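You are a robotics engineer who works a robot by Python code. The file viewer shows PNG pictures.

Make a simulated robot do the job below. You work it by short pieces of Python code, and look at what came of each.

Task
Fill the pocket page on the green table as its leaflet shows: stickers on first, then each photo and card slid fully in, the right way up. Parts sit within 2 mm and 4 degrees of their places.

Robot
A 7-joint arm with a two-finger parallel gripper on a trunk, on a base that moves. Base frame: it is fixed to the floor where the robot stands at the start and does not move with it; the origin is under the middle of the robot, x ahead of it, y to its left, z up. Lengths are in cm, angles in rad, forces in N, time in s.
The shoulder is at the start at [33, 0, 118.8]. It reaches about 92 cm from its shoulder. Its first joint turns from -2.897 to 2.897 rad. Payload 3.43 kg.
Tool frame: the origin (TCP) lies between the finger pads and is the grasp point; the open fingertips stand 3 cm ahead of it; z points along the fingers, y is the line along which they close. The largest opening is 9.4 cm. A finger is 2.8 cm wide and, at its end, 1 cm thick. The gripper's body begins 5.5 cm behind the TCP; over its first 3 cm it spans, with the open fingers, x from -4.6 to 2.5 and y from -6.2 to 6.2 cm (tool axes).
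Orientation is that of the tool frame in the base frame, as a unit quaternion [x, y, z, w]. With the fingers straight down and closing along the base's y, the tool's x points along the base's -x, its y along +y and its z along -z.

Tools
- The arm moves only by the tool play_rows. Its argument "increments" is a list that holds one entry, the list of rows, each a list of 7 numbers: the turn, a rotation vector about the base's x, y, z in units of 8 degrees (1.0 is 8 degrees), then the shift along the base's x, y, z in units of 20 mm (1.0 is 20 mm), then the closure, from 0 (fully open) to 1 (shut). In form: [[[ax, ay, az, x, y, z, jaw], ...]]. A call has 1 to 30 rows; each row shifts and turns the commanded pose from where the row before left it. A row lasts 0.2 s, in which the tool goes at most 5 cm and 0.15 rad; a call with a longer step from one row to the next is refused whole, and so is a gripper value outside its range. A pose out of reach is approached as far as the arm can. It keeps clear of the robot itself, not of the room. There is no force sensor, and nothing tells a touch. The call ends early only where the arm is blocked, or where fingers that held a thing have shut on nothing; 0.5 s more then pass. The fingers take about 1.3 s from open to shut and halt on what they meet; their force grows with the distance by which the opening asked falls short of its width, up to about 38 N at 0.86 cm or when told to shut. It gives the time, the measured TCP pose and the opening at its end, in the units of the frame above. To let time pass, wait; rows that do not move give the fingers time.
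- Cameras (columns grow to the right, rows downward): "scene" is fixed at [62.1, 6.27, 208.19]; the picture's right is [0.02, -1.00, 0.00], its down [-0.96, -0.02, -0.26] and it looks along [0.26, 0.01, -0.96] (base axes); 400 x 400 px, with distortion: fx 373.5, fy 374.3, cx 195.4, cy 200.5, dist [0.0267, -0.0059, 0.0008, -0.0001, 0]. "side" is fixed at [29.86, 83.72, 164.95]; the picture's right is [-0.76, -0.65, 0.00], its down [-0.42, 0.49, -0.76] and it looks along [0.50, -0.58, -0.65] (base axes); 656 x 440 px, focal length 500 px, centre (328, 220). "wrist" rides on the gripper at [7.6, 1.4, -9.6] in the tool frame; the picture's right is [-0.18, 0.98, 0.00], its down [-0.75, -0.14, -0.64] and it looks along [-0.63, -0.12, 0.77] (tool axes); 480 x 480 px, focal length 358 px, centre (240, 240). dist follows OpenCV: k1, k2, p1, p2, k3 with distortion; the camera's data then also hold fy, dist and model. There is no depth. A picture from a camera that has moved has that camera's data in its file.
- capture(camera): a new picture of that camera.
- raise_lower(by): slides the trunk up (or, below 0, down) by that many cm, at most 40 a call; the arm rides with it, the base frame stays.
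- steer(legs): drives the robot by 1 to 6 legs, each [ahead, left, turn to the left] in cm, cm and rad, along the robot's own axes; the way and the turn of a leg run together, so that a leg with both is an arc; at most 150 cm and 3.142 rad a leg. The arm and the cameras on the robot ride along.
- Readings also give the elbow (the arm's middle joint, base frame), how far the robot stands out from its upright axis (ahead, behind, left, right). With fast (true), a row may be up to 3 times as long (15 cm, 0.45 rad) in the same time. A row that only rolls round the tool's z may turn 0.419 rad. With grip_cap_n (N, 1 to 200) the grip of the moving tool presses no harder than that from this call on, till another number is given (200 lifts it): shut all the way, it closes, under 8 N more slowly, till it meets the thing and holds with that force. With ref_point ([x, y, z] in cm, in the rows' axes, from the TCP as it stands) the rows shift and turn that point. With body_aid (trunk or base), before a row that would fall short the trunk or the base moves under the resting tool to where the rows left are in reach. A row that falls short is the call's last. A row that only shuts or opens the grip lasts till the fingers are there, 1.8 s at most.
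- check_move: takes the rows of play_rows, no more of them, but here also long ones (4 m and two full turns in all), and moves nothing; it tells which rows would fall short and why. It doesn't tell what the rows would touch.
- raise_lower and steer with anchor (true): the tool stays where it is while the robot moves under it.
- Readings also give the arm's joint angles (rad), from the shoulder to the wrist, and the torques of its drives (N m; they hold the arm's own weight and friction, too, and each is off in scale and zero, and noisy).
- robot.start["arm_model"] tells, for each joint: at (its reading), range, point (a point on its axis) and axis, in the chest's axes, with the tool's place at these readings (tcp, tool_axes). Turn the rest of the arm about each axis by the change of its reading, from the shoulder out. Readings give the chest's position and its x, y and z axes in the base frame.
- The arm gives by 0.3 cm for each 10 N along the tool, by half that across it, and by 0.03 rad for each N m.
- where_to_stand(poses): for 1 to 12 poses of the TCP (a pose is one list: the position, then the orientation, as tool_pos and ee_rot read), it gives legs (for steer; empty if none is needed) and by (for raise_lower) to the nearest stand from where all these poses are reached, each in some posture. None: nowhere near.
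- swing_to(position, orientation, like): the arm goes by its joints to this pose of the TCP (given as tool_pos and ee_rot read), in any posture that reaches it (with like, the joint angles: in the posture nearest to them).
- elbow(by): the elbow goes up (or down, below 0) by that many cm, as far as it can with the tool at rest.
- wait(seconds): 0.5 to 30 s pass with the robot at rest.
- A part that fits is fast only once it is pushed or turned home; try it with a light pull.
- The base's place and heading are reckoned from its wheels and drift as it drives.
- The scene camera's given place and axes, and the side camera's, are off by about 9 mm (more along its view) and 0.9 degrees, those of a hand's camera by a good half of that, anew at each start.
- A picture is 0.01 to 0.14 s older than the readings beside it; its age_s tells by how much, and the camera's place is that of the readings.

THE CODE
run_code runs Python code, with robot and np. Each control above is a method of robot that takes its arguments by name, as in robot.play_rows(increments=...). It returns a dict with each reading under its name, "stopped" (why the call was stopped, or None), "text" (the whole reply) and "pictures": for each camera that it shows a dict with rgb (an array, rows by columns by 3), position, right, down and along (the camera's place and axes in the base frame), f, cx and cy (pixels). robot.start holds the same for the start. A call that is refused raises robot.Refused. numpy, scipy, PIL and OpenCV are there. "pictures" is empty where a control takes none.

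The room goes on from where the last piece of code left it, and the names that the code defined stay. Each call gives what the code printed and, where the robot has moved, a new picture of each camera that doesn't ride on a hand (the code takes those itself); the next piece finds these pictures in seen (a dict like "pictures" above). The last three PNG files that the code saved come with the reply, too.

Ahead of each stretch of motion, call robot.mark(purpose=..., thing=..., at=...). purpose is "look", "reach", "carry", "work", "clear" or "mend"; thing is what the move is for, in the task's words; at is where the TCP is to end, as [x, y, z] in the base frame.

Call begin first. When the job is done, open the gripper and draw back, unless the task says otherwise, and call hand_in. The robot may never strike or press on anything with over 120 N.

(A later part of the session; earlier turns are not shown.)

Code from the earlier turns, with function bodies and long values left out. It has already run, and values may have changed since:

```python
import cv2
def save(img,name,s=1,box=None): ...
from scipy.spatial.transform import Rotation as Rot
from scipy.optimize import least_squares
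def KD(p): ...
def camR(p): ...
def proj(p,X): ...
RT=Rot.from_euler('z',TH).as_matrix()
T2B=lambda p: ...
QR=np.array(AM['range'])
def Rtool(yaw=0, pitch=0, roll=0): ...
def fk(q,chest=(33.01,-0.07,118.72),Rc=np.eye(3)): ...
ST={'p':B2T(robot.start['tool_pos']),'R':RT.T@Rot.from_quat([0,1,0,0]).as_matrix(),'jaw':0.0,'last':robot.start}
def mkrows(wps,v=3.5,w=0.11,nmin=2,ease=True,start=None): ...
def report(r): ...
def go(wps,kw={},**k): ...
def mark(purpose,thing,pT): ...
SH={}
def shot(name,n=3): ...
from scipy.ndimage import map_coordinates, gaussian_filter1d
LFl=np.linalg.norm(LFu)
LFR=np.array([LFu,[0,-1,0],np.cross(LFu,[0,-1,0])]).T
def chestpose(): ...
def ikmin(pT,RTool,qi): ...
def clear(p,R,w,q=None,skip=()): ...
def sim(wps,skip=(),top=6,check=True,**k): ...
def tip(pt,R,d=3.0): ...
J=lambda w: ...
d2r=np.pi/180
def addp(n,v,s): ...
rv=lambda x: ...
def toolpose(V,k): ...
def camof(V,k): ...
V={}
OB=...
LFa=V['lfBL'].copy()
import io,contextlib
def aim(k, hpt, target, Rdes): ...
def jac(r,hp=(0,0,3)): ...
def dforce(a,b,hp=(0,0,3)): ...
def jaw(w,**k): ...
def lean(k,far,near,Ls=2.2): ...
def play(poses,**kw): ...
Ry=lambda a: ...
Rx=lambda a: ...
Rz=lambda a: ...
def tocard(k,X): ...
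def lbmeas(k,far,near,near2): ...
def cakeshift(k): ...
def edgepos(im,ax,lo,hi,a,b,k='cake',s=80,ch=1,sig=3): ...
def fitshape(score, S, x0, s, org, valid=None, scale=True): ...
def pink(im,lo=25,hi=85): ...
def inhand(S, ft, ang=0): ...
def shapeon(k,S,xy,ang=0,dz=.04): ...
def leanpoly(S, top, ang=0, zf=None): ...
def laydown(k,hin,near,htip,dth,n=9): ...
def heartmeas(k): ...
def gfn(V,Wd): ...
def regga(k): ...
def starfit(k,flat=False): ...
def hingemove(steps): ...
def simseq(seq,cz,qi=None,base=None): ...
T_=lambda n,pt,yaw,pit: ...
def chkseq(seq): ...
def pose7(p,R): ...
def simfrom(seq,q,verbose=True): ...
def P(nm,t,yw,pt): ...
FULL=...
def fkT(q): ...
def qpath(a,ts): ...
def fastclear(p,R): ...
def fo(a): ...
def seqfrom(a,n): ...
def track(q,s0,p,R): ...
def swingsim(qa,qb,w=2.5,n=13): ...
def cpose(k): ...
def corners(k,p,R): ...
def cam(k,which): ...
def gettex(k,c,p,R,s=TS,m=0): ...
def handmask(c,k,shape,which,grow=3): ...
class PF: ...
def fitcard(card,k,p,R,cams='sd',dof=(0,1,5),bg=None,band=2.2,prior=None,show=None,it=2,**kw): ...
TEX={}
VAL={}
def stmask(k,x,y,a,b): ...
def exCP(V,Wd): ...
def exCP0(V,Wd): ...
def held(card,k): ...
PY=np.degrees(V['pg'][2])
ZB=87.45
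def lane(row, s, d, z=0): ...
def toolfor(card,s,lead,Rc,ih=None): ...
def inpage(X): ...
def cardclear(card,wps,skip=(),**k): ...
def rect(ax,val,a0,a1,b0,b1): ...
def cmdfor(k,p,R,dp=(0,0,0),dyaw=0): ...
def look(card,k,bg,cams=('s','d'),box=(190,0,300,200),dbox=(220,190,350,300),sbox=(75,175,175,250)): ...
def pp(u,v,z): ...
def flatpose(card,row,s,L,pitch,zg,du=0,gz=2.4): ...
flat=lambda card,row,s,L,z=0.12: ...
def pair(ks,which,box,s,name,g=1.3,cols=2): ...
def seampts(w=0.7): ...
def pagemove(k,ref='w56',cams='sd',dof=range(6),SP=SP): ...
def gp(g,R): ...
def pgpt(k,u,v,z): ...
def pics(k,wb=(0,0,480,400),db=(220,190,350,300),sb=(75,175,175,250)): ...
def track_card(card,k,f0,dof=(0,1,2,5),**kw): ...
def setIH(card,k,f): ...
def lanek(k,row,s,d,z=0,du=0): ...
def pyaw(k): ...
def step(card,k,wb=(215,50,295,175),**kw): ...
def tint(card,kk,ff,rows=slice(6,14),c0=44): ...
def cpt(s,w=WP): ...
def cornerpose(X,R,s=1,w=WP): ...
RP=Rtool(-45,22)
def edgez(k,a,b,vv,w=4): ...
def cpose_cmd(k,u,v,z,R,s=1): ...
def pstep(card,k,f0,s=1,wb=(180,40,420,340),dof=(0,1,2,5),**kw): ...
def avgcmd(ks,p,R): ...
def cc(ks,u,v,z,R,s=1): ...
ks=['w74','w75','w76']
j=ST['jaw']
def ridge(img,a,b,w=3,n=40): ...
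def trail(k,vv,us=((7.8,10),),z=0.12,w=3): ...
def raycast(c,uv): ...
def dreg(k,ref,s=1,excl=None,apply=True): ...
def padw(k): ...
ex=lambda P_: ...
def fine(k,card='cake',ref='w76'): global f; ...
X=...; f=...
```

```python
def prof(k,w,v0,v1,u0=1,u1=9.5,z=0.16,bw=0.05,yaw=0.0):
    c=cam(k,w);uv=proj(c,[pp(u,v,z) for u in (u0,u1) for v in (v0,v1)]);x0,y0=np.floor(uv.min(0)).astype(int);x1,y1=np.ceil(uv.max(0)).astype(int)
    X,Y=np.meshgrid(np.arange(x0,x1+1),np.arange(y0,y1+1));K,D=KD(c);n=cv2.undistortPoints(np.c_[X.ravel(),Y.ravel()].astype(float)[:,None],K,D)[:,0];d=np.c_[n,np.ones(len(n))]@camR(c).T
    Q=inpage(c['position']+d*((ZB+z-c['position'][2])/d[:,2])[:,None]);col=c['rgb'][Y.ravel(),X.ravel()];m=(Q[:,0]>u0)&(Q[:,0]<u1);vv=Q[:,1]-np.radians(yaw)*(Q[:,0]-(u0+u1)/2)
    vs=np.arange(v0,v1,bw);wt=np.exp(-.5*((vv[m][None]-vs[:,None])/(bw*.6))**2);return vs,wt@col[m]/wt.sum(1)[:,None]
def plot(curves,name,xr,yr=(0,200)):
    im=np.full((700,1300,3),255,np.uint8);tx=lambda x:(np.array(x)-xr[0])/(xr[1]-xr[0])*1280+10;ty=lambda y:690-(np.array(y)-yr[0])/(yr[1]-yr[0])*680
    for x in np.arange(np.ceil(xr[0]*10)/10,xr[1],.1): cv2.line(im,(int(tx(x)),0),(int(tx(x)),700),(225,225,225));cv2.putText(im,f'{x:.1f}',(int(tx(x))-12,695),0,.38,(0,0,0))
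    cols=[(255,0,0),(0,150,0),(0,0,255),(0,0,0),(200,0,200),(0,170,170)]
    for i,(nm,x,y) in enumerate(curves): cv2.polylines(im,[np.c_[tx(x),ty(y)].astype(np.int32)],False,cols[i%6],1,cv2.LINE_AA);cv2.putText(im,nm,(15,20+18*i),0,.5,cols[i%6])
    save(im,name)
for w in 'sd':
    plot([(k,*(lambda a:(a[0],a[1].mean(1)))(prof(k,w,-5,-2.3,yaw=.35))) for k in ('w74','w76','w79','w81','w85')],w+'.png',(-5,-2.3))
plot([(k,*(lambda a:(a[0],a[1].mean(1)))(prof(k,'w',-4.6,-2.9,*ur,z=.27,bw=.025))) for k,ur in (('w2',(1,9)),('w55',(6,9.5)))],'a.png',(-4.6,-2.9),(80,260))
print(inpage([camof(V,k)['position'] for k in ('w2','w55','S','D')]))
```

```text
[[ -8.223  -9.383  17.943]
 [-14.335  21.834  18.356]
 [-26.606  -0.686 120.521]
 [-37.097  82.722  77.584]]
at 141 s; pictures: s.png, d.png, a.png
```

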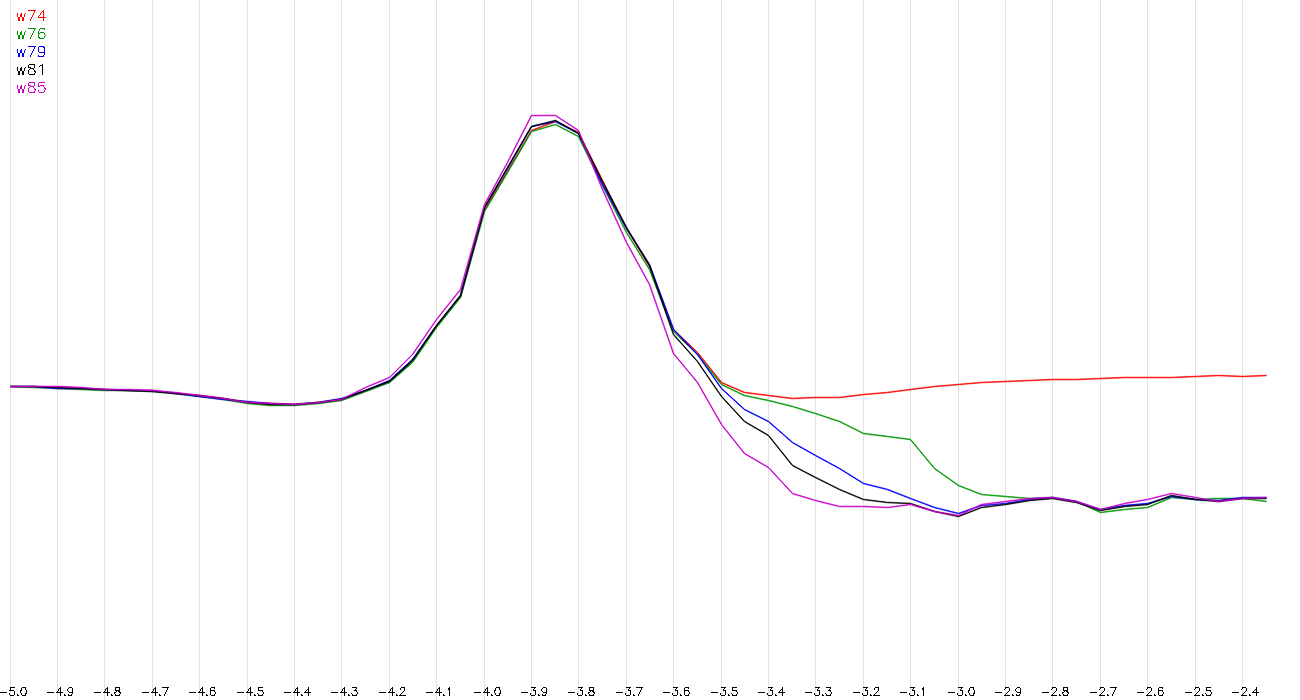

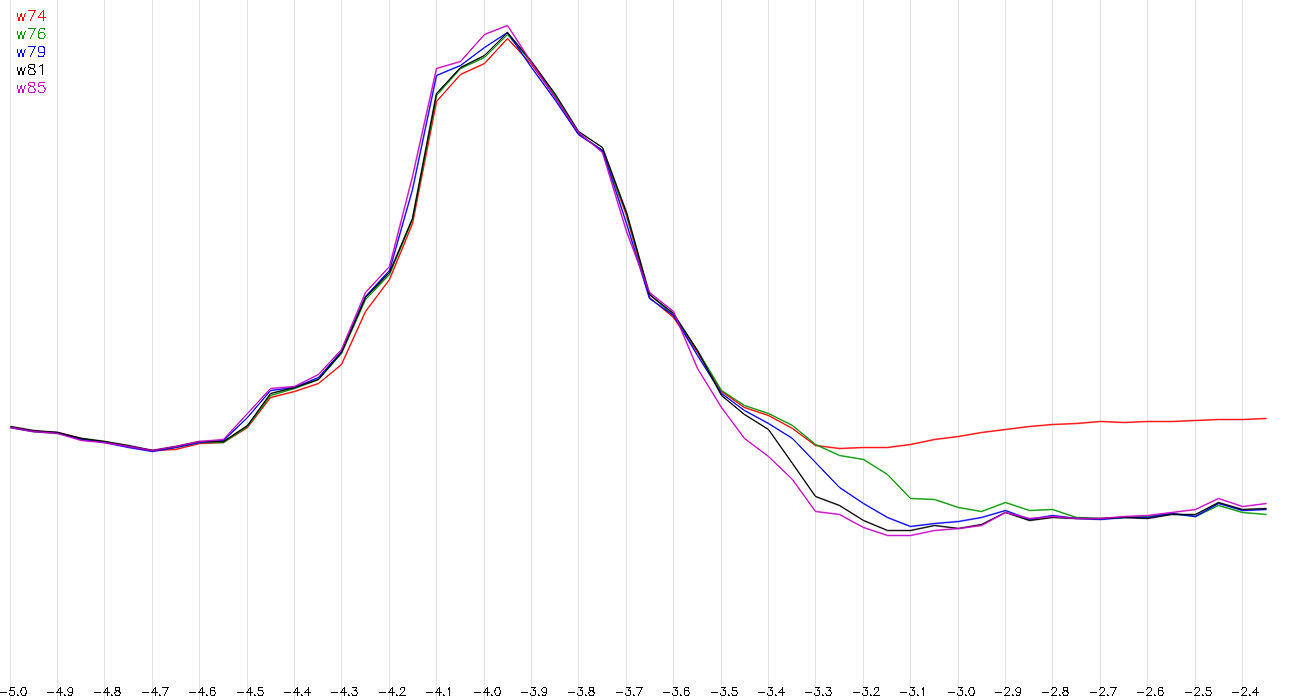

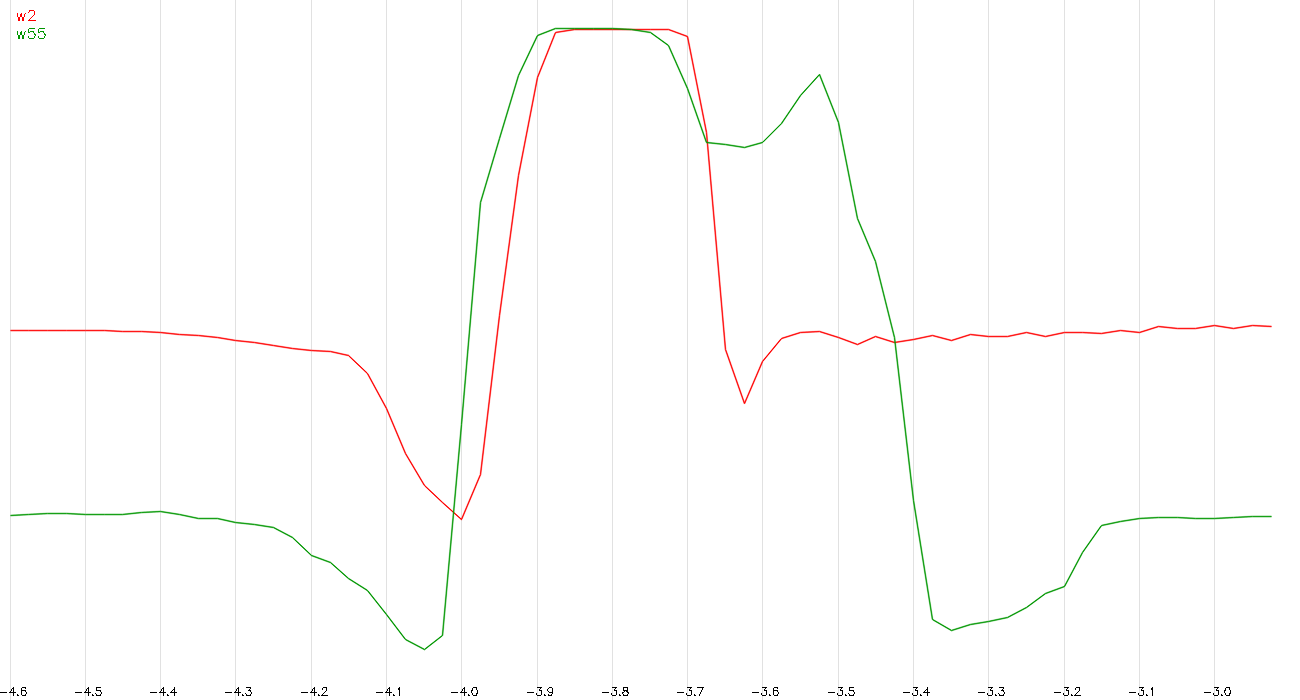

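```python
def bow(R,s=1): y=R[:,1];return np.degrees(np.arctan2(y[2],-s*y[1]))
for nm,R in (('rx',Rx(36)@RP),('p62',Rtool(-45,62)),('mix',Rx(20)@Rtool(-45,42)),('y20',Rx(45)@Rtool(-20,22))):
    print(nm,round(bow(R),1),np.round(R.T,2).tolist());sim([(*cornerpose(pp(5.25,11.95,0.1),R,1,3.3),None)],check=False)
q=np.array(ST['last']['joint angles'])
for nm,R in (('rx',Rx(-36)@Rtool(45,22)),('y20',Rx(-45)@Rtool(20,22)),('y0',Rx(-52)@Rtool(0,15)),('y30',Rx(-48)@Rtool(30,8))):
    print(nm,round(bow(R,-1),1),np.round(R.T,2).tolist());simfrom([('now',ST['p'],ST['R'])]+FULL[9:16]+[('tepush',*cornerpose(pp(5.25,-11.6,0.1),R,-1,3.3)),('gapush',*cornerpose(pp(-5.25,-11.6,0.1),R,-1,3.3))],q)
```

```text
rx 38.1 [[0.71, 0.57, 0.42], [0.26, -0.76, 0.59], [0.66, -0.31, -0.69]]
8 rows; end q [ 1.62 -1.06 -1.56  1.84  2.18  0.89 -1.11] ik err 0.0
   [(('fup', 'board'), (-0.03, 4)), (('rail', 'garden'), (1.71, 0)), (('flo', 'board'), (2.02, 0)), (('body', 'garden'), (2.49, 0)), (('flo', 'garden'), (2.78, 0)), (('fup', 'pedestal'), (3.01, 0))]
p62 36.9 [[0.71, 0.71, 0.0], [0.62, -0.62, 0.47], [0.33, -0.33, -0.88]]
8 rows; end q [ 1.82 -1.15 -1.74  1.62  1.85  1.28 -1.27] ik err 0.0
   [(('fup', 'board'), (-0.05, 3)), (('rail', 'garden'), (1.88, 0)), (('flo', 'board'), (1.89, 2)), (('body', 'garden'), (2.71, 0)), (('flo', 'garden'), (2.89, 0)), (('fup', 'pedestal'), (3.02, 0))]
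mix 37.5 [[0.71, 0.66, 0.24], [0.47, -0.7, 0.54], [0.53, -0.26, -0.81]]
8 rows; end q [ 1.71 -1.15 -1.58  1.79  2.07  1.05 -1.3 ] ik err 0.01
   [(('fup', 'board'), (-0.04, 4)), (('rail', 'garden'), (1.81, 0)), (('flo', 'board'), (1.98, 1)), (('body', 'garden'), (2.61, 0)), (('flo', 'garden'), (2.85, 0)), (('fup', 'pedestal'), (3.01, 1))]
y20 37.1 [[0.34, 0.66, 0.66], [0.35, -0.75, 0.57], [0.87, 0.04, -0.49]]
10 rows; end q [ 1.68 -0.48 -1.88  1.94  2.86  1.03 -1.  ] ik err 2.73
   [(('fup', 'board'), (-0.16, 4)), (('motor', 'board'), (0.69, 9)), (('rail', 'garden'), (1.62, 0)), (('flo', 'board'), (2.02, 0)), (('rail', 'board'), (2.37, 9)), (('body', 'garden'), (2.37, 0))]
rx 38.1 [[-0.71, 0.57, -0.42], [0.26, 0.76, 0.59], [0.66, 0.31, -0.69]]
now       [ 1.6  -0.91 -1.74  1.61  1.45  0.78 -0.71] 0.0
up        [ 0.84 -0.6  -1.52  2.06  1.95  0.63 -1.06] err 0.01 dq 0.1 ('rail', 'garden') 5.6 elbow [22. 18. 88.]
tepre     [ 0.61 -0.46 -1.62  1.8   1.39  0.66 -0.37] err 0.01 dq 0.15 ('rail', 'table') 9.1 elbow [21. 13. 86.]
tepick    [ 0.78 -0.48 -1.69  1.74  1.4   0.58 -0.38] err 0.0 dq 0.09 ('rail', 'table') 5.3 elbow [23. 15. 86.]
up        [ 0.48 -0.32 -1.36  2.25  2.17  0.76 -1.07] err 0.01 dq 0.19 ('rail', 'garden') 10.4 elbow [25.  8. 83.]
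mid       [-1.56 -0.86  1.13  2.45  2.86  0.74 -0.56] err 0.08 dq 0.48 ('rail', 'board') 7.7 elbow [ 36. -27.  93.]
tein0     [-1.87 -1.13  1.29  1.95  2.86  0.51 -0.16] err 0.0 dq 0.09 ('rail', 'cake') 1.0 elbow [ 46. -30. 102.]
tein1     [-1.92 -1.09  1.29  2.02  2.86  0.62 -0.21] err 0.0 dq 0.06 ('rail', 'board') -0.5 elbow [ 47. -29. 101.]
tepush    [-2.14 -1.15  1.29  1.54  2.86  0.03 -0.79] err 17.0 dq 0.07 ('wrist', 'cake') 0.4 elbow [ 54. -26. 103.]
gapush    [-1.85 -1.15  1.13  1.92  2.86  0.23 -0.91] err 17.02 dq 0.11 ('rail', 'board') 5.4 elbow [ 45. -31. 102.]
y20 37.1 [[-0.34, 0.66, -0.66], [0.35, 0.75, 0.57], [0.87, -0.04, -0.49]]
now       [ 1.6  -0.91 -1.74  1.61  1.45  0.78 -0.71] 0.0
up        [ 0.84 -0.6  -1.52  2.06  1.95  0.63 -1.06] err 0.01 dq 0.1 ('rail', 'garden') 5.6 elbow [22. 18. 88.]
tepre     [ 0.61 -0.46 -1.62  1.8   1.39  0.66 -0.37] err 0.01 dq 0.15 ('rail', 'table') 9.1 elbow [21. 13. 86.]
tepick    [ 0.78 -0.48 -1.69  1.74  1.4   0.58 -0.38] err 0.0 dq 0.09 ('rail', 'table') 5.3 elbow [23. 15. 86.]
up        [ 0.48 -0.32 -1.36  2.25  2.17  0.76 -1.07] err 0.01 dq 0.19 ('rail', 'garden') 10.4 elbow [25.  8. 83.]
mid       [-1.56 -0.86  1.13  2.45  2.86  0.74 -0.56] err 0.08 dq 0.48 ('rail', 'board') 7.7 elbow [ 36. -27.  93.]
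tein0     [-1.87 -1.13  1.29  1.95  2.86  0.51 -0.16] err 0.0 dq 0.09 ('rail', 'cake') 1.0 elbow [ 46. -30. 102.]
tein1     [-1.92 -1.09  1.29  2.02  2.86  0.62 -0.21] err 0.0 dq 0.06 ('rail', 'board') -0.5 elbow [ 47. -29. 101.]
tepush    [-2.12 -1.15  1.27  1.88  2.86  0.76 -0.94] err 8.92 dq 0.08 ('cam', 'board') -0.1 elbow [ 53. -27. 103.]
gapush    [-1.85 -1.15  1.13  2.21  2.86  0.87 -1.03] err 8.66 dq 0.09 ('rail', 'board') 3.3 elbow [ 45. -31. 102.]
y0 38.0 [[0.0, 0.62, -0.79], [0.26, 0.76, 0.59], [0.97, -0.2, -0.16]]
now       [ 1.6  -0.91 -1.74  1.61  1.45  0.78 -0.71] 0.0
up        [ 0.84 -0.6  -1.52  2.06  1.95  0.63 -1.06] err 0.01 dq 0.1 ('rail', 'garden') 5.6 elbow [22. 18. 88.]
tepre     [ 0.61 -0.46 -1.62  1.8   1.39  0.66 -0.37] err 0.01 dq 0.15 ('rail', 'table') 9.1 elbow [21. 13. 86.]
tepick    [ 0.78 -0.48 -1.69  1.74  1.4   0.58 -0.38] err 0.0 dq 0.09 ('rail', 'table') 5.3 elbow [23. 15. 86.]
up        [ 0.48 -0.32 -1.36  2.25  2.17  0.76 -1.07] err 0.01 dq 0.19 ('rail', 'garden') 10.4 elbow [25.  8. 83.]
mid       [-1.56 -0.86  1.13  2.45  2.86  0.74 -0.56] err 0.08 dq 0.48 ('rail', 'board') 7.7 elbow [ 36. -27.  93.]
tein0     [-1.87 -1.13  1.29  1.95  2.86  0.51 -0.16] err 0.0 dq 0.09 ('rail', 'cake') 1.0 elbow [ 46. -30. 102.]
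tein1     [-1.92 -1.09  1.29  2.02  2.86  0.62 -0.21] err 0.0 dq 0.06 ('rail', 'board') -0.5 elbow [ 47. -29. 101.]
tepush    [-2.16 -1.15  1.28  1.95  2.78  0.98 -0.92] err 0.0 dq 0.09 ('cam', 'pedestal') -3.1 elbow [ 54. -26. 103.]
gapush    [-1.9  -1.15  1.1   2.25  2.67  1.07 -0.94] err 0.0 dq 0.08 ('rail', 'board') 2.1 elbow [ 47. -30. 102.]
y30 38.0 [[-0.5, 0.58, -0.64], [0.12, 0.78, 0.61], [0.86, 0.23, -0.46]]
now       [ 1.6  -0.91 -1.74  1.61  1.45  0.78 -0.71] 0.0
up        [ 0.84 -0.6  -1.52  2.06  1.95  0.63 -1.06] err 0.01 dq 0.1 ('rail', 'garden') 5.6 elbow [22. 18. 88.]
tepre     [ 0.61 -0.46 -1.62  1.8   1.39  0.66 -0.37] err 0.01 dq 0.15 ('rail', 'table') 9.1 elbow [21. 13. 86.]
tepick    [ 0.78 -0.48 -1.69  1.74  1.4   0.58 -0.38] err 0.0 dq 0.09 ('rail', 'table') 5.3 elbow [23. 15. 86.]
up        [ 0.48 -0.32 -1.36  2.25  2.17  0.76 -1.07] err 0.01 dq 0.19 ('rail', 'garden') 10.4 elbow [25.  8. 83.]
mid       [-1.56 -0.86  1.13  2.45  2.86  0.74 -0.56] err 0.08 dq 0.48 ('rail', 'board') 7.7 elbow [ 36. -27.  93.]
tein0     [-1.87 -1.13  1.29  1.95  2.86  0.51 -0.16] err 0.0 dq 0.09 ('rail', 'cake') 1.0 elbow [ 46. -30. 102.]
tein1     [-1.92 -1.09  1.29  2.02  2.86  0.62 -0.21] err 0.0 dq 0.06 ('rail', 'board') -0.5 elbow [ 47. -29. 101.]
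tepush    [-2.07 -1.15  1.3   1.72  2.86  0.27 -0.95] err 8.98 dq 0.08 ('cam', 'board') -0.3 elbow [ 52. -27. 103.]
gapush    [-1.79 -1.15  1.16  2.05  2.86  0.37 -1.05] err 8.92 dq 0.09 ('rail', 'board') 3.7 elbow [ 43. -32. 102.]
at 141 s; pictures: none, as the robot has not moved
```

```python
RP2=RP@Rz(-5.3);print(RP2[:,0])
seq=[(11.8,0.15,RP),(11.78,0.32,RP@Rz(-2.6)),(11.6,0.32,RP2),(11.56,0.1,RP2),(11.55,-0.1,RP2)]
r=play([(*cc(ks,5.22,v,z,R_),j) for v,z,R_ in seq]);X=fine('w86')
if 11.42<X[1]<11.68:
    d=11.55-(X[1]-11.55)*0;r=play([(*cc(ks,5.22,v,-0.1,RP2),j) for v in (11.43,11.3,11.17)]);f=(f[0]+[0,-0.15,0],f[1]);X=fine('w87');save(SH['w87']['w'],'a.png',10,(270,50,380,170))
    plot([(k,*(lambda a:(a[0],a[1].mean(1)))(prof(k,'s',-5,-2.3,yaw=.35))) for k in ('w74','w81','w85','w87')],'s.png',(-5,-2.3))
```

```text
[ 0.68   0.729 -0.086]
t 142.4 stopped None meas [91.531  5.639 86.98 ] err [-0.041  0.171  0.118] rot err deg [ 0.041 -0.161  0.045] w 3.33
   q [1.59, -0.901, -1.747, 1.609, 1.445, 0.787, -0.792] tau [0.57, -16.13, -8.04, 3.01, 0.3, -0.25, 0.08] chest [32.88, 0.05, 118.7] base [0.0, 0.2, 0.002]
w86 corner [ 5.206 11.711  0.136] trailing edge 11.672 force [ 0.542 -0.151  2.345]
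at 142 s; pictures: scene, side
```

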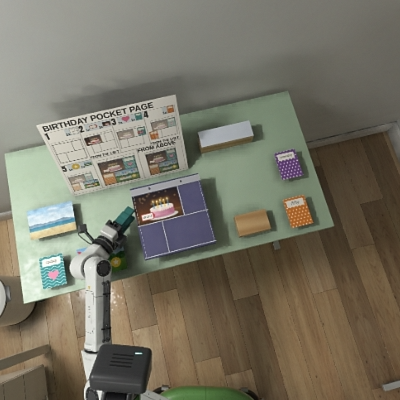

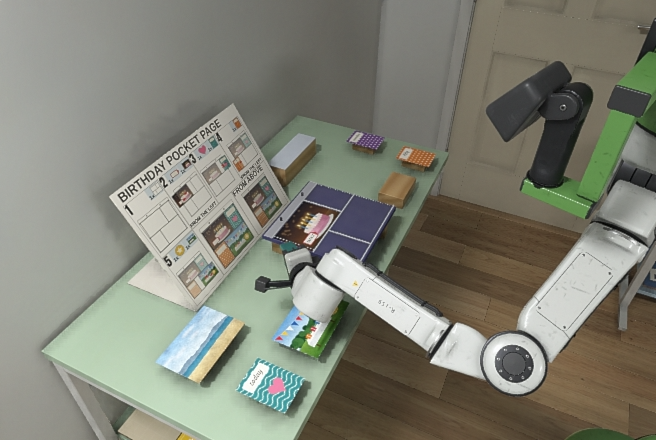

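```python
r=play([(*cc(ks,5.22,v,-0.09,RP2),j) for v in (11.43,11.3,11.2)]);f=(f[0]+[0,-0.15,0],f[1]);X=fine('w87');save(SH['w87']['w'],'a.png',10,(270,50,380,170))
plot([(k,*(lambda a:(a[0],a[1].mean(1)))(prof(k,'s',-5,-2.3,yaw=.35))) for k in ('w74','w81','w85','w86','w87')],'s.png',(-5,-2.3))
```

```text
t 143.1 stopped None meas [91.565  5.422 87.04 ] err [-0.008  0.304  0.168] rot err deg [-0.05  -0.19   0.015] w 3.33
   q [1.588, -0.899, -1.742, 1.618, 1.452, 0.78, -0.799] tau [0.68, -15.73, -7.23, 4.51, 0.06, -0.11, -0.1] chest [32.88, 0.06, 118.69] base [0.0, 0.2, 0.002]
w87 corner [ 5.2   11.44   0.147] trailing edge 11.477 force [1.608 1.153 1.616]
at 143 s; pictures: scene, side, a.png, s.png
```

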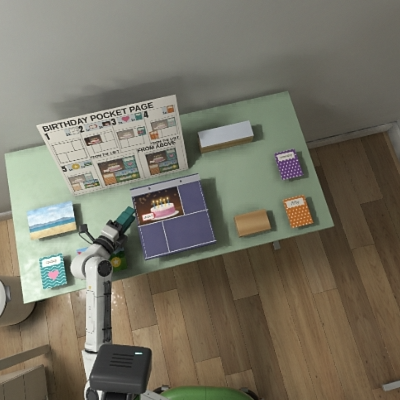

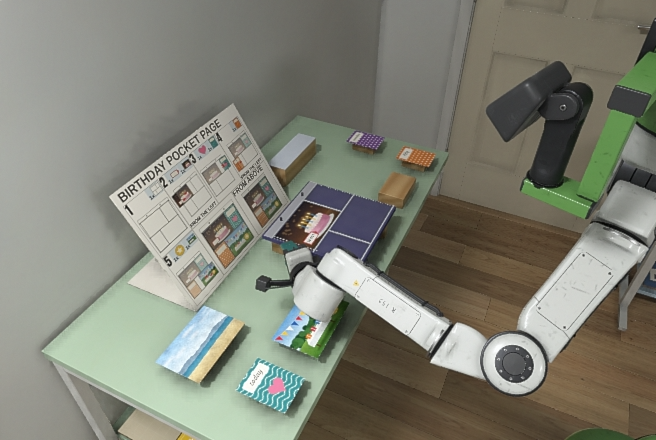

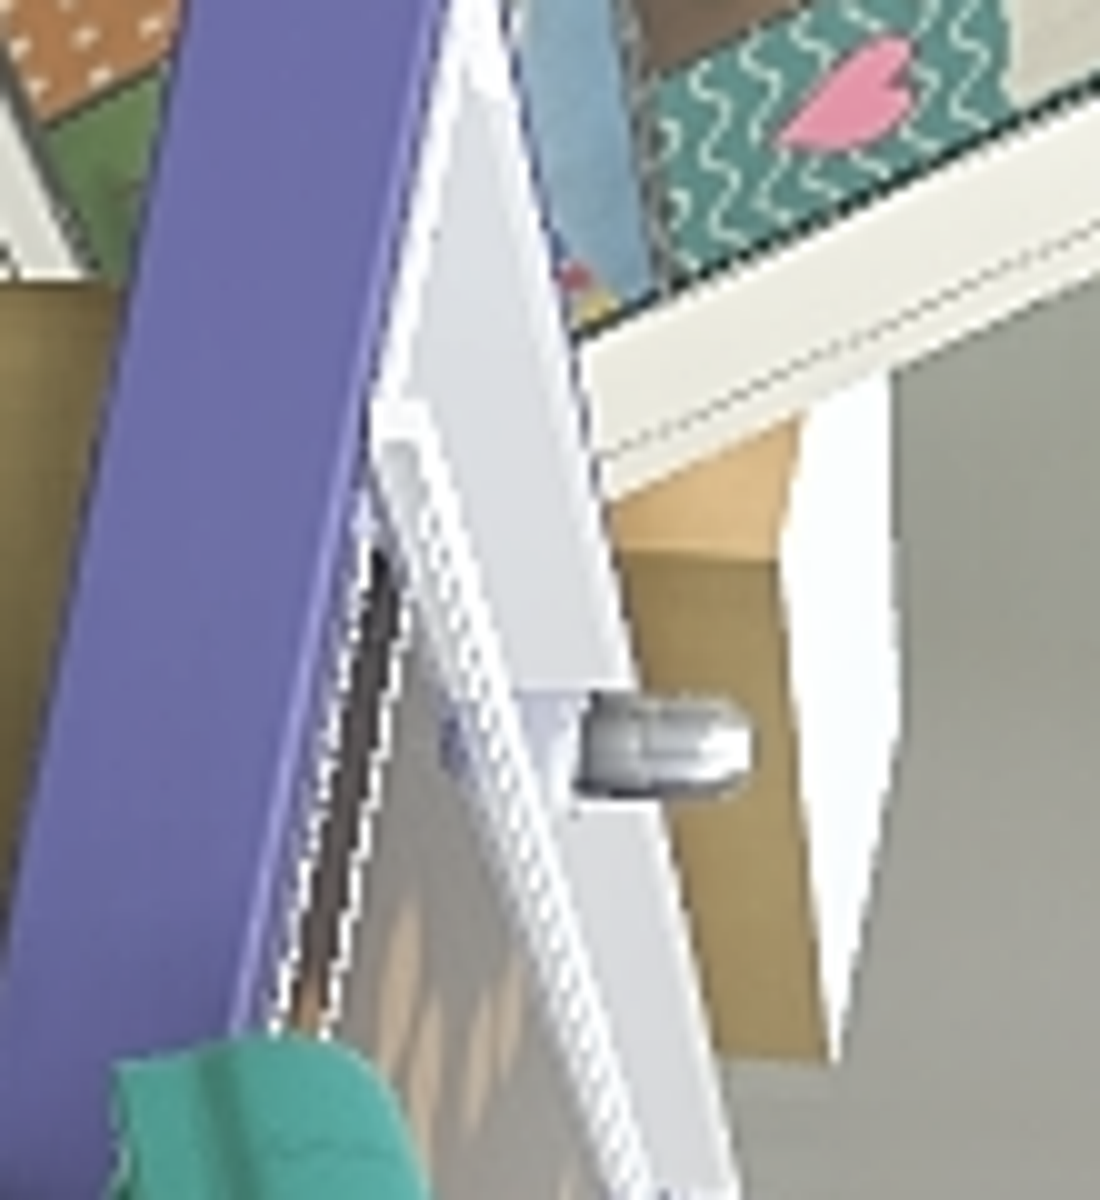

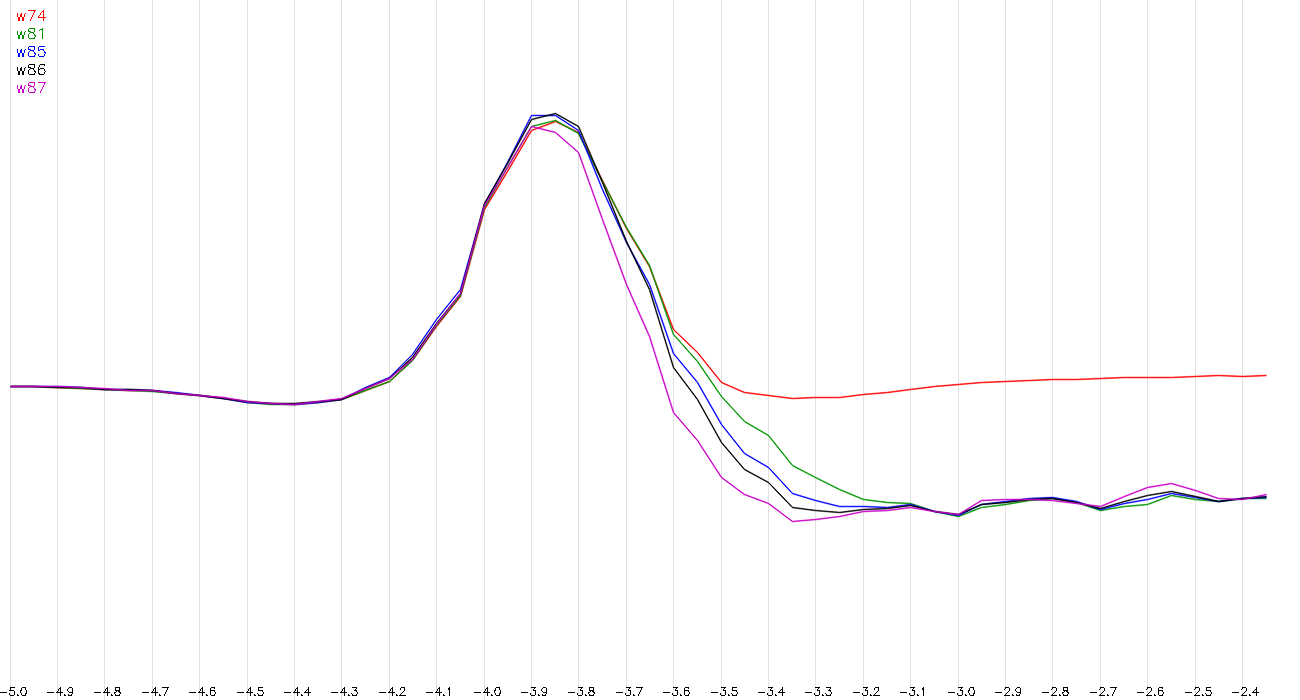

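```python
FC={'cake':f}
TEX['te']=gettex('te',camof(V,'w28'),*cpose('te'));VAL['te']=stmask('te',0,-1.54,2.2,2.2)
save(np.clip(TEX['te'],0,255),'a.png',3)
f0=fitcard('te',None,*cpose('te'),band=-1.5);f1=fitcard('te','w56',cpose('te')[0]+[.2,.14,0],cpose('te')[1],band=-1.5);f2=fitcard('te','w87',*f1,band=-1.5,show='b.png');print(cpose('te')[0],np.degrees(V['te'][2]))
def simq(wps,q,s0,**k):
    rows,pp_,RR=mkrows(wps,start=s0,**k);Q=[q];em=0
    for i in range(len(rows)):
        for a in (.5,1):
            p0=pp_[i-1] if i else s0['p'];R0=RR[i-1].as_matrix() if i else s0['R'];R_=rv(a*Rot.from_matrix(RR[i].as_matrix()@R0.T).as_rotvec())@R0
            q,e=ikmin(p0+(pp_[i]-p0)*a,R_,q);em=max(em,e)
        Q.append(q)
    return np.array(Q),em,dict(p=pp_[-1],R=RR[len(rows)-1].as_matrix(),jaw=rows[-1,6])
def T(t,yw,pt,jw=None,sp=None,roll=0): R=Rx(roll)@Rtool(yw,pt);return (tip(t,R),R,jw)+((sp,) if sp else ())
qn=np.array(ST['last']['joint angles'])
for zv in (89,91):
  for pt in (-12,-6,0,6):
    W=[T([91,6.5,88],-45,20),T([80,19,zv],0,pt),T([73.5,26.3,85],40,0),T([77,29.9,83.45],45,0)]
    Q,em,s1=simq(W,qn,ST);W2=[T([77,29.5,88],45,0),T([78,10,93],45,0),T([84,-20,94],45,0),T([89.3,-27.8,88],45,0,roll=-3.2),T([89.3,-25,88],45,0,roll=-3.2),T([94,-27,86],45,22),T([94,-22,86],45,22)]
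    Q2,em2,s2=simq(W2,Q[-1],s1)
    print(zv,pt,np.round(Q[-1],2),round(em,2),np.abs(np.diff(Q,axis=0)).max().round(2),'|',np.round(Q2[-1],2),round(em2,2),np.abs(np.diff(Q2,axis=0)).max().round(2))
```

```text
te None sd p [80.927 32.496 83.472] rot [0.  0.  0.2] sd [0.001 0.002 0.005] blur [0.436 0.54  0.393 0.591] rms 6.1
te w56 sd p [81.13  32.586 83.472] rot [0.    0.    0.188] sd [0.001 0.002 0.005] blur [0.349 0.341 0.386 0.639] rms 6.2
te w87 sd p [81.13  32.586 83.472] rot [0.    0.    0.187] sd [0.001 0.002 0.005] blur [0.347 0.331 0.385 0.638] rms 6.2
[80.838 32.484 83.472] 0.10210873441866533
89 -12 [-2.56 -0.39  1.45  1.84  2.86  0.26 -0.92] 0.07 0.73 | [-2.14 -1.15  1.52  1.53  2.09 -0.58  0.52] 0.02 0.22
89 -6 [-2.56 -0.39  1.45  1.84  2.86  0.26 -0.92] 0.08 0.75 | [-2.14 -1.15  1.52  1.53  2.09 -0.58  0.52] 0.02 0.22
89 0 [-2.56 -0.39  1.45  1.84  2.86  0.26 -0.92] 0.08 0.83 | [-2.14 -1.15  1.52  1.53  2.09 -0.58  0.52] 0.02 0.22
89 6 [-2.56 -0.39  1.45  1.84  2.86  0.26 -0.92] 0.1 0.86 | [-2.14 -1.15  1.52  1.53  2.09 -0.58  0.52] 0.02 0.22
91 -12 [-2.56 -0.39  1.45  1.84  2.86  0.26 -0.92] 0.07 0.71 | [-2.14 -1.15  1.52  1.53  2.09 -0.58  0.52] 0.02 0.22
91 -6 [-2.56 -0.39  1.45  1.84  2.86  0.26 -0.92] 0.08 0.78 | [-2.14 -1.15  1.52  1.53  2.09 -0.58  0.52] 0.02 0.22
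91 0 [-2.56 -0.39  1.45  1.84  2.86  0.26 -0.92] 0.08 0.85 | [-2.14 -1.15  1.52  1.53  2.09 -0.58  0.52] 0.02 0.22
91 6 [-2.56 -0.39  1.45  1.84  2.86  0.26 -0.92] 0.1 0.87 | [-2.14 -1.15  1.52  1.53  2.09 -0.58  0.52] 0.02 0.22
at 143 s; pictures: a.png, b.png
```

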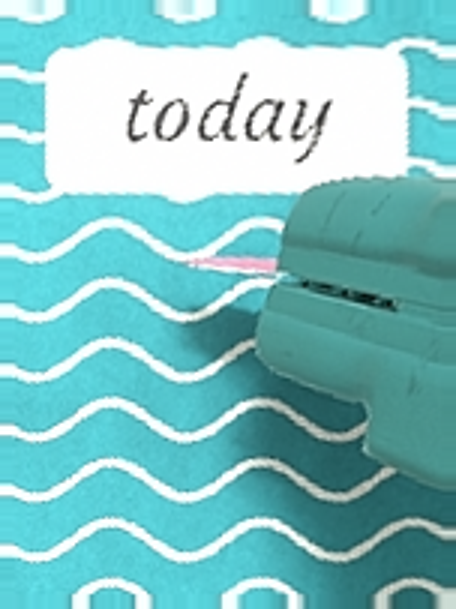

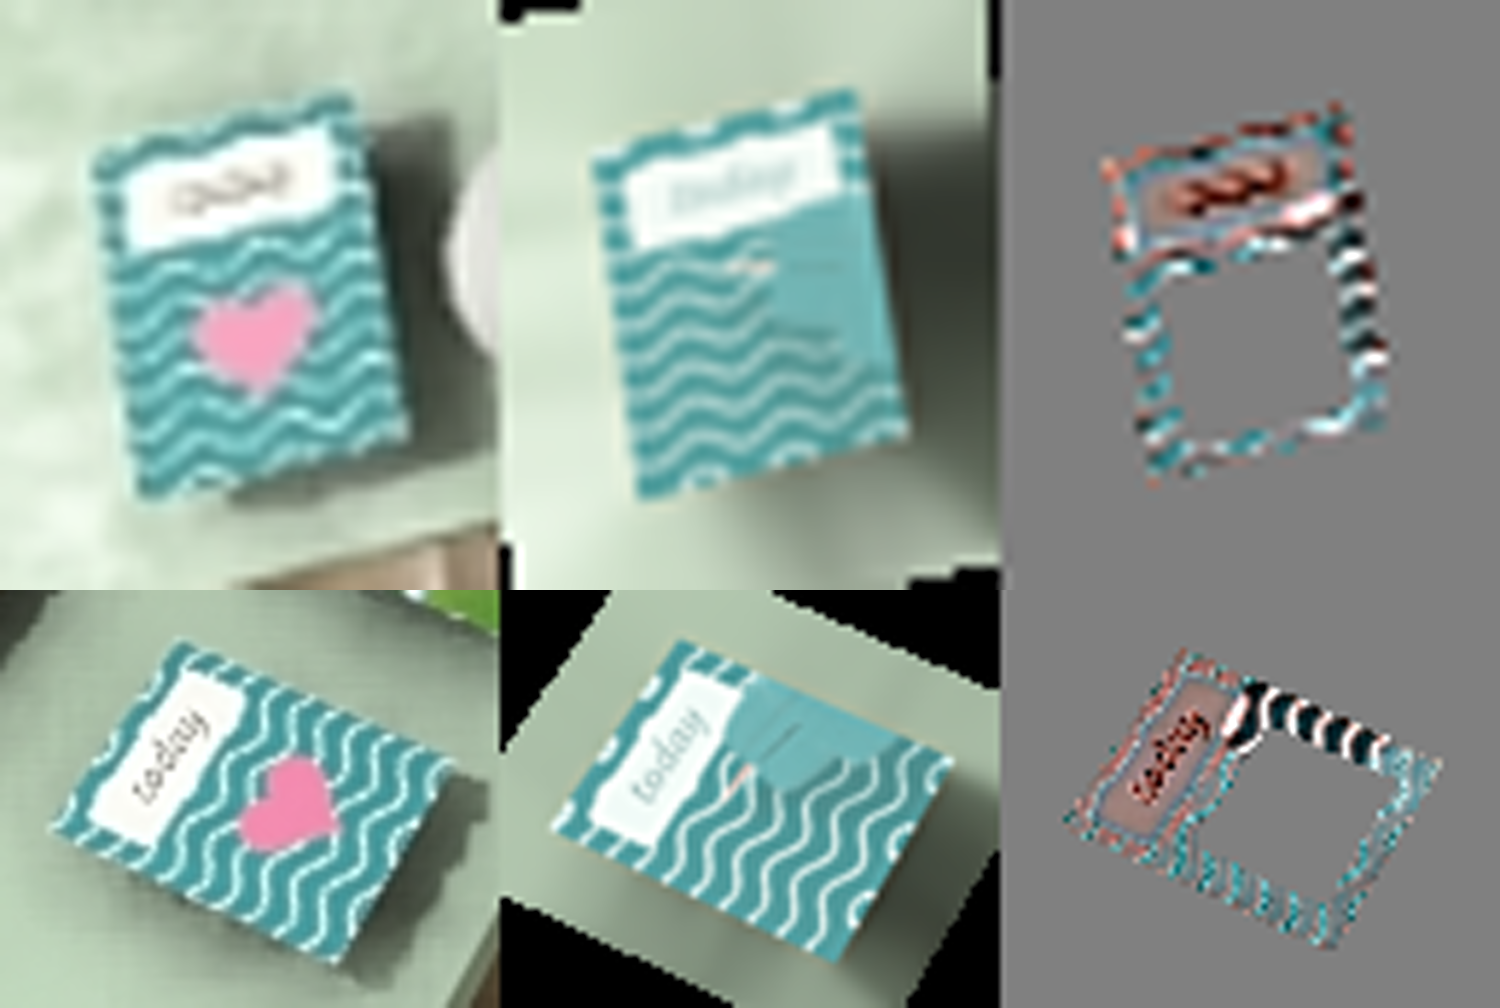

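```python
def ikq(p,R,qs,fix,val):
    pB=T2B(p);RB=RT@R;ch,Rc_=chestpose()
    def f_(q):
        a,b,_=fk(q,ch,Rc_);return np.r_[a-pB,30*cv2.Rodrigues(b@RB.T)[0][:,0],20*(q[fix]-val),0.02*(q-qs)]
    s=least_squares(f_,np.clip(qs,QR[:,0]+1e-3,QR[:,1]-1e-3),bounds=(QR[:,0],QR[:,1]),max_nfev=80);return s.x,np.linalg.norm(s.fun[:7])
for yw in (0,20,45):
    pk=T([77,29.9,83.45],yw,0);print('yaw',yw)
    for q2 in (-1.0,-0.7,-0.4,-0.1,0.2,0.5,0.8,1.1):
        seen_=[]
        for qs in ([1.0,q2,-1.8,1.8,1.6,0.3,0],[0.5,q2,-1.2,1.8,1.6,-0.6,0],[1.3,q2,-2.4,1.9,2.0,0.8,0]):
            q,e=ikq(pk[0],pk[1],np.array(qs),1,q2)
            if e>0.05 or any(np.abs(q-x).max()<.1 for x in seen_): continue
            seen_.append(q)
            W2=[T([77,29.5,88],yw,0),T([80,10,93],yw,0),T([86,-20,94],yw,0),T([89.3,-27.8,88],yw,0,roll=-3.2),T([89.3,-25,88],yw,0,roll=-3.2)];W3=[T([94,-27,86],max(yw,30),22),T([94,-22,86],max(yw,30),22)]
            Q2,em2,s2=simq(W2,q,dict(p=pk[0],R=pk[1],jaw=1));Q3,em3,_=simq(W3,Q2[-1],s2)
            print(np.round(q,2),'->',np.round(Q2[-1],2),round(em2,1),np.abs(np.diff(Q2,axis=0)).max().round(2),'->',np.round(Q3[-1],2),round(em3,1),np.abs(np.diff(Q3,axis=0)).max().round(2))
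```

```text
yaw 0
[ 0.94 -1.   -1.35  1.5  -0.06  0.38  0.66] -> [ 1.1   0.02 -1.07  1.97  0.66 -0.5   0.94] 0.0 0.14 -> [ 0.97  0.56 -1.13  1.77  1.11 -0.9   1.02] 0.0 0.12
[ 0.92 -1.   -1.06  1.69  2.23 -0.35 -1.55] -> [-1.76 -0.8   1.4   1.93  2.75  0.33 -0.46] 0.1 0.66 -> [-2.03 -0.84  1.61  1.77  1.2  -0.59  1.2 ] 2.6 1.74
[ 0.81 -0.7  -1.53  1.7   1.05  0.39 -0.2 ] -> [ 2.02 -0.58 -1.46  2.    0.8  -1.07  0.28] 0.0 0.17 -> [ 2.59 -0.67 -2.05  1.69  0.55 -1.64  0.39] 0.0 0.15
[ 0.84 -0.4  -1.82  1.73  1.48  0.68 -0.39] -> [-1.76 -0.8   1.4   1.93  2.75  0.33 -0.46] 0.1 0.65 -> [-2.03 -0.84  1.61  1.77  1.2  -0.59  1.2 ] 2.6 1.74
[-0.77  0.2  -0.62  1.72  1.83  1.17 -0.34] -> [-1.76 -0.8   1.4   1.93  2.75  0.33 -0.46] 0.1 0.62 -> [-2.03 -0.84  1.61  1.77  1.2  -0.59  1.2 ] 2.6 1.74
[-0.31  0.5  -1.39  1.7   2.08  1.52 -0.2 ] -> [ 1.2   1.13 -1.99  1.99  2.37  0.69  0.2 ] 0.0 0.19 -> [ 0.95  1.47 -1.99  1.71  2.49  0.03  0.49] 0.0 0.15
[-0.34  0.8  -1.66  1.66  2.37  1.78  0.  ] -> [ 0.96  1.43 -2.24  2.    2.34  1.04  0.56] 0.0 0.13 -> [ 0.82  1.64 -2.28  1.77  1.95  0.36  1.2 ] 0.0 0.3
[-0.49  1.1  -1.91  1.59  2.76  1.96  0.31] -> [ 0.76  1.59 -2.43  1.99  2.4   1.26  0.77] 0.0 0.12 -> [ 0.65  1.77 -2.54  1.77  1.95  0.61  1.38] 0.0 0.17
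yaw 20
[ 0.92 -1.   -1.14  1.89  1.   -0.5  -0.35] -> [ 2.4  -0.52 -1.74  1.86  0.97 -1.46  0.29] 0.0 0.17 -> [ 2.61 -0.64 -2.09  1.69  0.58 -1.63  0.41] 0.0 0.11
[ 0.77 -0.7  -1.42  1.73  0.08 -0.04  0.8 ] -> [ 0.82  0.17 -0.61  1.89  1.25 -0.89  0.56] 0.0 0.14 -> [ 0.7   0.42 -0.71  1.76  1.02 -1.1   0.9 ] 0.0 0.09
[ 0.5  -0.1  -1.5   1.89  2.16  0.46 -0.75] -> [ 1.31  1.   -1.75  1.77  2.75 -0.1  -0.26] 0.0 0.17 -> [ 0.94  1.46 -1.96  1.63  2.86 -0.04  0.12] 0.0 0.12
[ 0.26  0.2  -1.55  1.89  2.12  0.79 -0.46] -> [ 1.32  0.99 -1.75  1.79  2.61 -0.08 -0.12] 0.0 0.14 -> [ 0.94  1.46 -1.96  1.65  2.8  -0.03  0.18] 0.0 0.11
[ 0.13  0.5  -1.7   1.88  2.19  1.1  -0.24] -> [ 1.33  0.98 -1.78  1.85  2.27 -0.03  0.19] 0.0 0.17 -> [ 0.95  1.47 -1.99  1.7   2.5   0.03  0.49] 0.0 0.11
[-0.03  0.8  -1.85  1.87  2.34  1.39 -0.02] -> [ 1.14  1.33 -2.16  1.89  1.78  0.53  0.93] 0.0 0.21 -> [ 0.83  1.63 -2.27  1.77  1.95  0.34  1.18] 0.0 0.3
[-0.23  1.1  -2.03  1.83  2.57  1.64  0.27] -> [ 0.8   1.64 -2.55  1.88  1.95  1.04  1.13] 0.0 0.14 -> [ 0.65  1.77 -2.54  1.77  1.95  0.61  1.38] 0.0 0.13
yaw 45
[ 1.15 -1.   -1.12  1.92  0.76 -1.18 -0.17] -> [ 2.82 -0.76 -1.9   1.49  0.88 -2.    0.12] 1.1 0.19 -> [ 2.72 -1.05 -1.76  1.37  0.17 -1.93 -0.08] 0.6 0.26
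[ 0.93 -0.7  -1.28  1.93  0.82 -0.87  0.13] -> [ 2.82 -0.76 -1.9   1.49  0.88 -2.    0.12] 1.1 0.31 -> [ 2.72 -1.05 -1.76  1.37  0.17 -1.93 -0.08] 0.6 0.26
[ 0.72 -0.4  -1.39  1.92  0.74 -0.56  0.49] -> [ 0.93  0.51 -0.76  1.54  1.76 -1.2   0.33] 0.0 0.18 -> [ 0.83  0.65 -0.91  1.56  1.43 -1.13  0.67] 0.0 0.08
[ 0.28 -0.1  -1.28  1.83  0.22 -0.24  1.26] -> [ 0.66  0.43 -0.36  1.54  1.6  -1.36  0.35] 0.0 0.18 -> [ 0.58  0.54 -0.5   1.55  1.27 -1.33  0.62] 0.0 0.08
[ 0.5   0.5  -1.75  1.89  2.59  0.38 -0.55] -> [ 1.13  1.1  -1.64  1.39  2.79 -0.74 -0.21] 0.0 0.18 -> [ 0.91  1.39 -1.86  1.42  2.75 -0.47  0.08] 0.0 0.09
[ 0.31  0.8  -1.91  1.93  2.34  0.7  -0.03] -> [ 1.16  0.94 -1.47  1.46  2.43 -0.79  0.02] 0.0 0.18 -> [ 0.98  1.25 -1.71  1.5   2.31 -0.51  0.39] 0.0 0.09
[ 0.08  1.1  -2.09  1.93  2.34  1.03  0.3 ] -> [ 0.86  1.53 -2.54  1.52  1.12  0.98  1.79] 0.0 0.19 -> [ 0.76  1.63 -2.47  1.53  1.07  0.59  1.98] 0.0 0.09
at 143 s; pictures: none, as the robot has not moved
```

```python
Bt=T([73.3,26.2,87.0],43,4);qB,e=ikq(Bt[0],Bt[1],np.array([0.6,-0.3,-1.35,2.0,0.6,-0.5,0.6]),1,-0.33);print(qB,e)
WA=[(ST['p']+[-0.1,0.25,0.7],ST['R'],None,0.5),T([91.5,8,90.5],-38,18,J(2.2))];sim(WA,check=False,v=2.5)
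QA,_,sA=simq(WA,qn,ST,v=2.5);swingsim(QA[-1],qB,2.2)
Q1,em,s1=simq([T([75.3,28.2,83.5],45,0),T([77,29.9,83.45],45,0)],qB,dict(p=Bt[0],R=Bt[1],jaw=1));print(Q1[-1],em)
W2=[T([77,29.5,88],45,0),T([80,10,93],45,0),T([86,-20,94],45,0),T([89.3,-27.8,88],45,0,roll=-3.2),T([89.3,-25,88],45,0,roll=-3.2)]
Q2,em2,s2=simq(W2,Q1[-1],s1);print(np.round(Q2[::3],2),em2)
```

```text
[ 0.262 -0.33  -1.118  2.123  0.3   -0.544  1.001] 0.0003337544483423401
6 rows; end q [ 1.45 -0.89 -1.75  1.75  1.51  0.74 -0.83] ik err 0.0
   [(('fup', 'board'), (-0.1, 0)), (('flo', 'board'), (1.09, 2)), (('rail', 'garden'), (1.33, 0)), (('body', 'garden'), (1.91, 0)), (('flo', 'garden'), (2.52, 0)), (('fup', 'pedestal'), (2.84, 0))]
0.0 [89.3  9.8 91.4] dev 0.0 [ 0.75 -0.59 -0.31] ('flo', 'board') 4.9 elbow [40. 20. 96.]
0.08 [87.6 10.8 91. ] dev 0.2 [ 0.81 -0.56 -0.19] ('rail', 'garden') 4.0 elbow [37. 19. 94.]
0.17 [86.  12.  90.9] dev 0.3 [ 0.87 -0.49 -0.07] ('rail', 'garden') 3.1 elbow [34. 18. 93.]
0.25 [84.4 13.4 90.8] dev 0.5 [ 0.92 -0.39  0.03] ('body', 'garden') 2.3 elbow [32. 17. 92.]
0.33 [82.9 15.  90.8] dev 0.9 [ 0.95 -0.27  0.12] ('body', 'garden') 1.7 elbow [29. 16. 90.]
0.42 [81.3 16.8 90.8] dev 1.3 [ 0.97 -0.13  0.19] ('rail', 'garden') 1.5 elbow [28. 14. 89.]
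0.5 [79.6 18.5 90.6] dev 1.7 [0.97 0.02 0.22] ('rail', 'garden') 1.3 elbow [26. 12. 88.]
0.58 [78.  20.1 90.2] dev 1.9 [0.96 0.18 0.23] ('rail', 'garden') 1.9 elbow [25. 10. 87.]
0.67 [76.3 21.6 89.7] dev 1.9 [0.92 0.32 0.21] ('rail', 'garden') 3.0 elbow [24.  8. 86.]
0.75 [74.7 22.8 89. ] dev 1.6 [0.88 0.45 0.17] ('flo', 'garden') 2.9 elbow [24.  6. 85.]
0.83 [73.3 23.6 88.3] dev 1.2 [0.82 0.56 0.1 ] ('flo', 'garden') 2.5 elbow [24.  3. 84.]
0.92 [72.1 24.1 87.7] dev 0.6 [0.77 0.63 0.02] ('flo', 'garden') 2.3 elbow [24.  1. 84.]
1.0 [71.1 24.2 87.2] dev 0.0 [ 0.73  0.68 -0.07] ('flo', 'garden') 2.3 elbow [24. -0. 83.]
[ 0.418 -0.146 -1.365  1.857  0.374 -0.29   1.067] 0.009155466542338378
[[ 0.42 -0.15 -1.37  1.86  0.37 -0.29  1.07]
 [ 0.51 -0.16 -1.44  2.01  0.29 -0.46  1.15]
 [ 0.4  -0.19 -1.04  2.23  0.64 -0.75  0.89]
 [ 0.51 -0.14 -0.79  2.3   0.97 -1.    0.77]
 [ 0.64 -0.01 -0.64  2.23  1.23 -1.16  0.72]
 [ 0.73  0.16 -0.55  2.06  1.44 -1.26  0.67]
 [ 0.77  0.36 -0.48  1.79  1.6  -1.32  0.55]
 [ 0.75  0.48 -0.46  1.49  1.66 -1.34  0.32]] 0.005712523099958022
at 143 s; pictures: none, as the robot has not moved
```

```python
Bt=T([73.3,26.4,88.3],43,3);qB,e=ikq(Bt[0],Bt[1],np.array([0.6,-0.3,-1.35,2.0,0.6,-0.5,0.6]),1,-0.42);print(qB,e)
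WA=[(ST['p']+[-0.05,0.15,0.7],ST['R'],None,0.5),T([90,8.5,93.5],-38,18,J(2.2))]
QA,_,sA=simq(WA,qn,ST,v=2.5)
def swcl(qa,qb,w=2.2): return min(min(clear(*fkT(q)[:2],w,q).values()) for q in np.linspace(qa,qb,40))
print(swcl(QA[-1],qB))
def swing(B_,q):
    p7=pose7(B_[0],B_[1]);r=robot.swing_to(position=p7[:3],orientation=p7[3:],like=q.tolist());ST.update(p=B_[0].copy(),R=B_[1].copy());report(r);return r
if swcl(QA[-1],qB)>2.8:
    mark('clear','cake photo',WA[-1][0]);r=go(WA,v=2.5);shot('w88',5)
    if swcl(np.array(r['joint angles']),qB)>2.5:
        mark('reach','teal card',tip([77,29.9,83.45],Rtool(45)));swing(Bt,qB);shot('w89',5);save(SH['w89']['w'],'w.png',2)
    save(SH['w88']['w'],'a.png',2.4)
```

```text
[ 0.434 -0.42  -1.209  2.161  0.399 -0.626  0.825] 1.1324229294488168e-05
3.3407511172059032
t 145.0 stopped None meas [87.6   10.396 94.43 ] err [-0.151  0.139  0.003] rot err deg [-0.047 -0.163  0.147] w 2.39
   q [1.389, -0.925, -1.745, 1.84, 1.513, 0.761, -0.904] tau [0.23, -15.32, -9.53, 3.97, 0.13, -0.85, -0.03] chest [33.04, 0.04, 118.77] base [0.0, 0.2, 0.002]
t 148.3 stopped None meas [71.203 24.302 88.55 ] err [ 0.094 -0.055  0.093] rot err deg [ 0.007  0.073 -0.126] w 2.1
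   q [0.73, -0.714, -1.22, 2.194, 0.585, -0.885, 0.389] tau [0.37, -7.79, -6.42, 5.58, 0.51, 0.53, -0.18] chest [33.03, 0.04, 118.78] base [0.0, 0.2, 0.002]
at 148 s; pictures: scene, side, w.png, a.png
```

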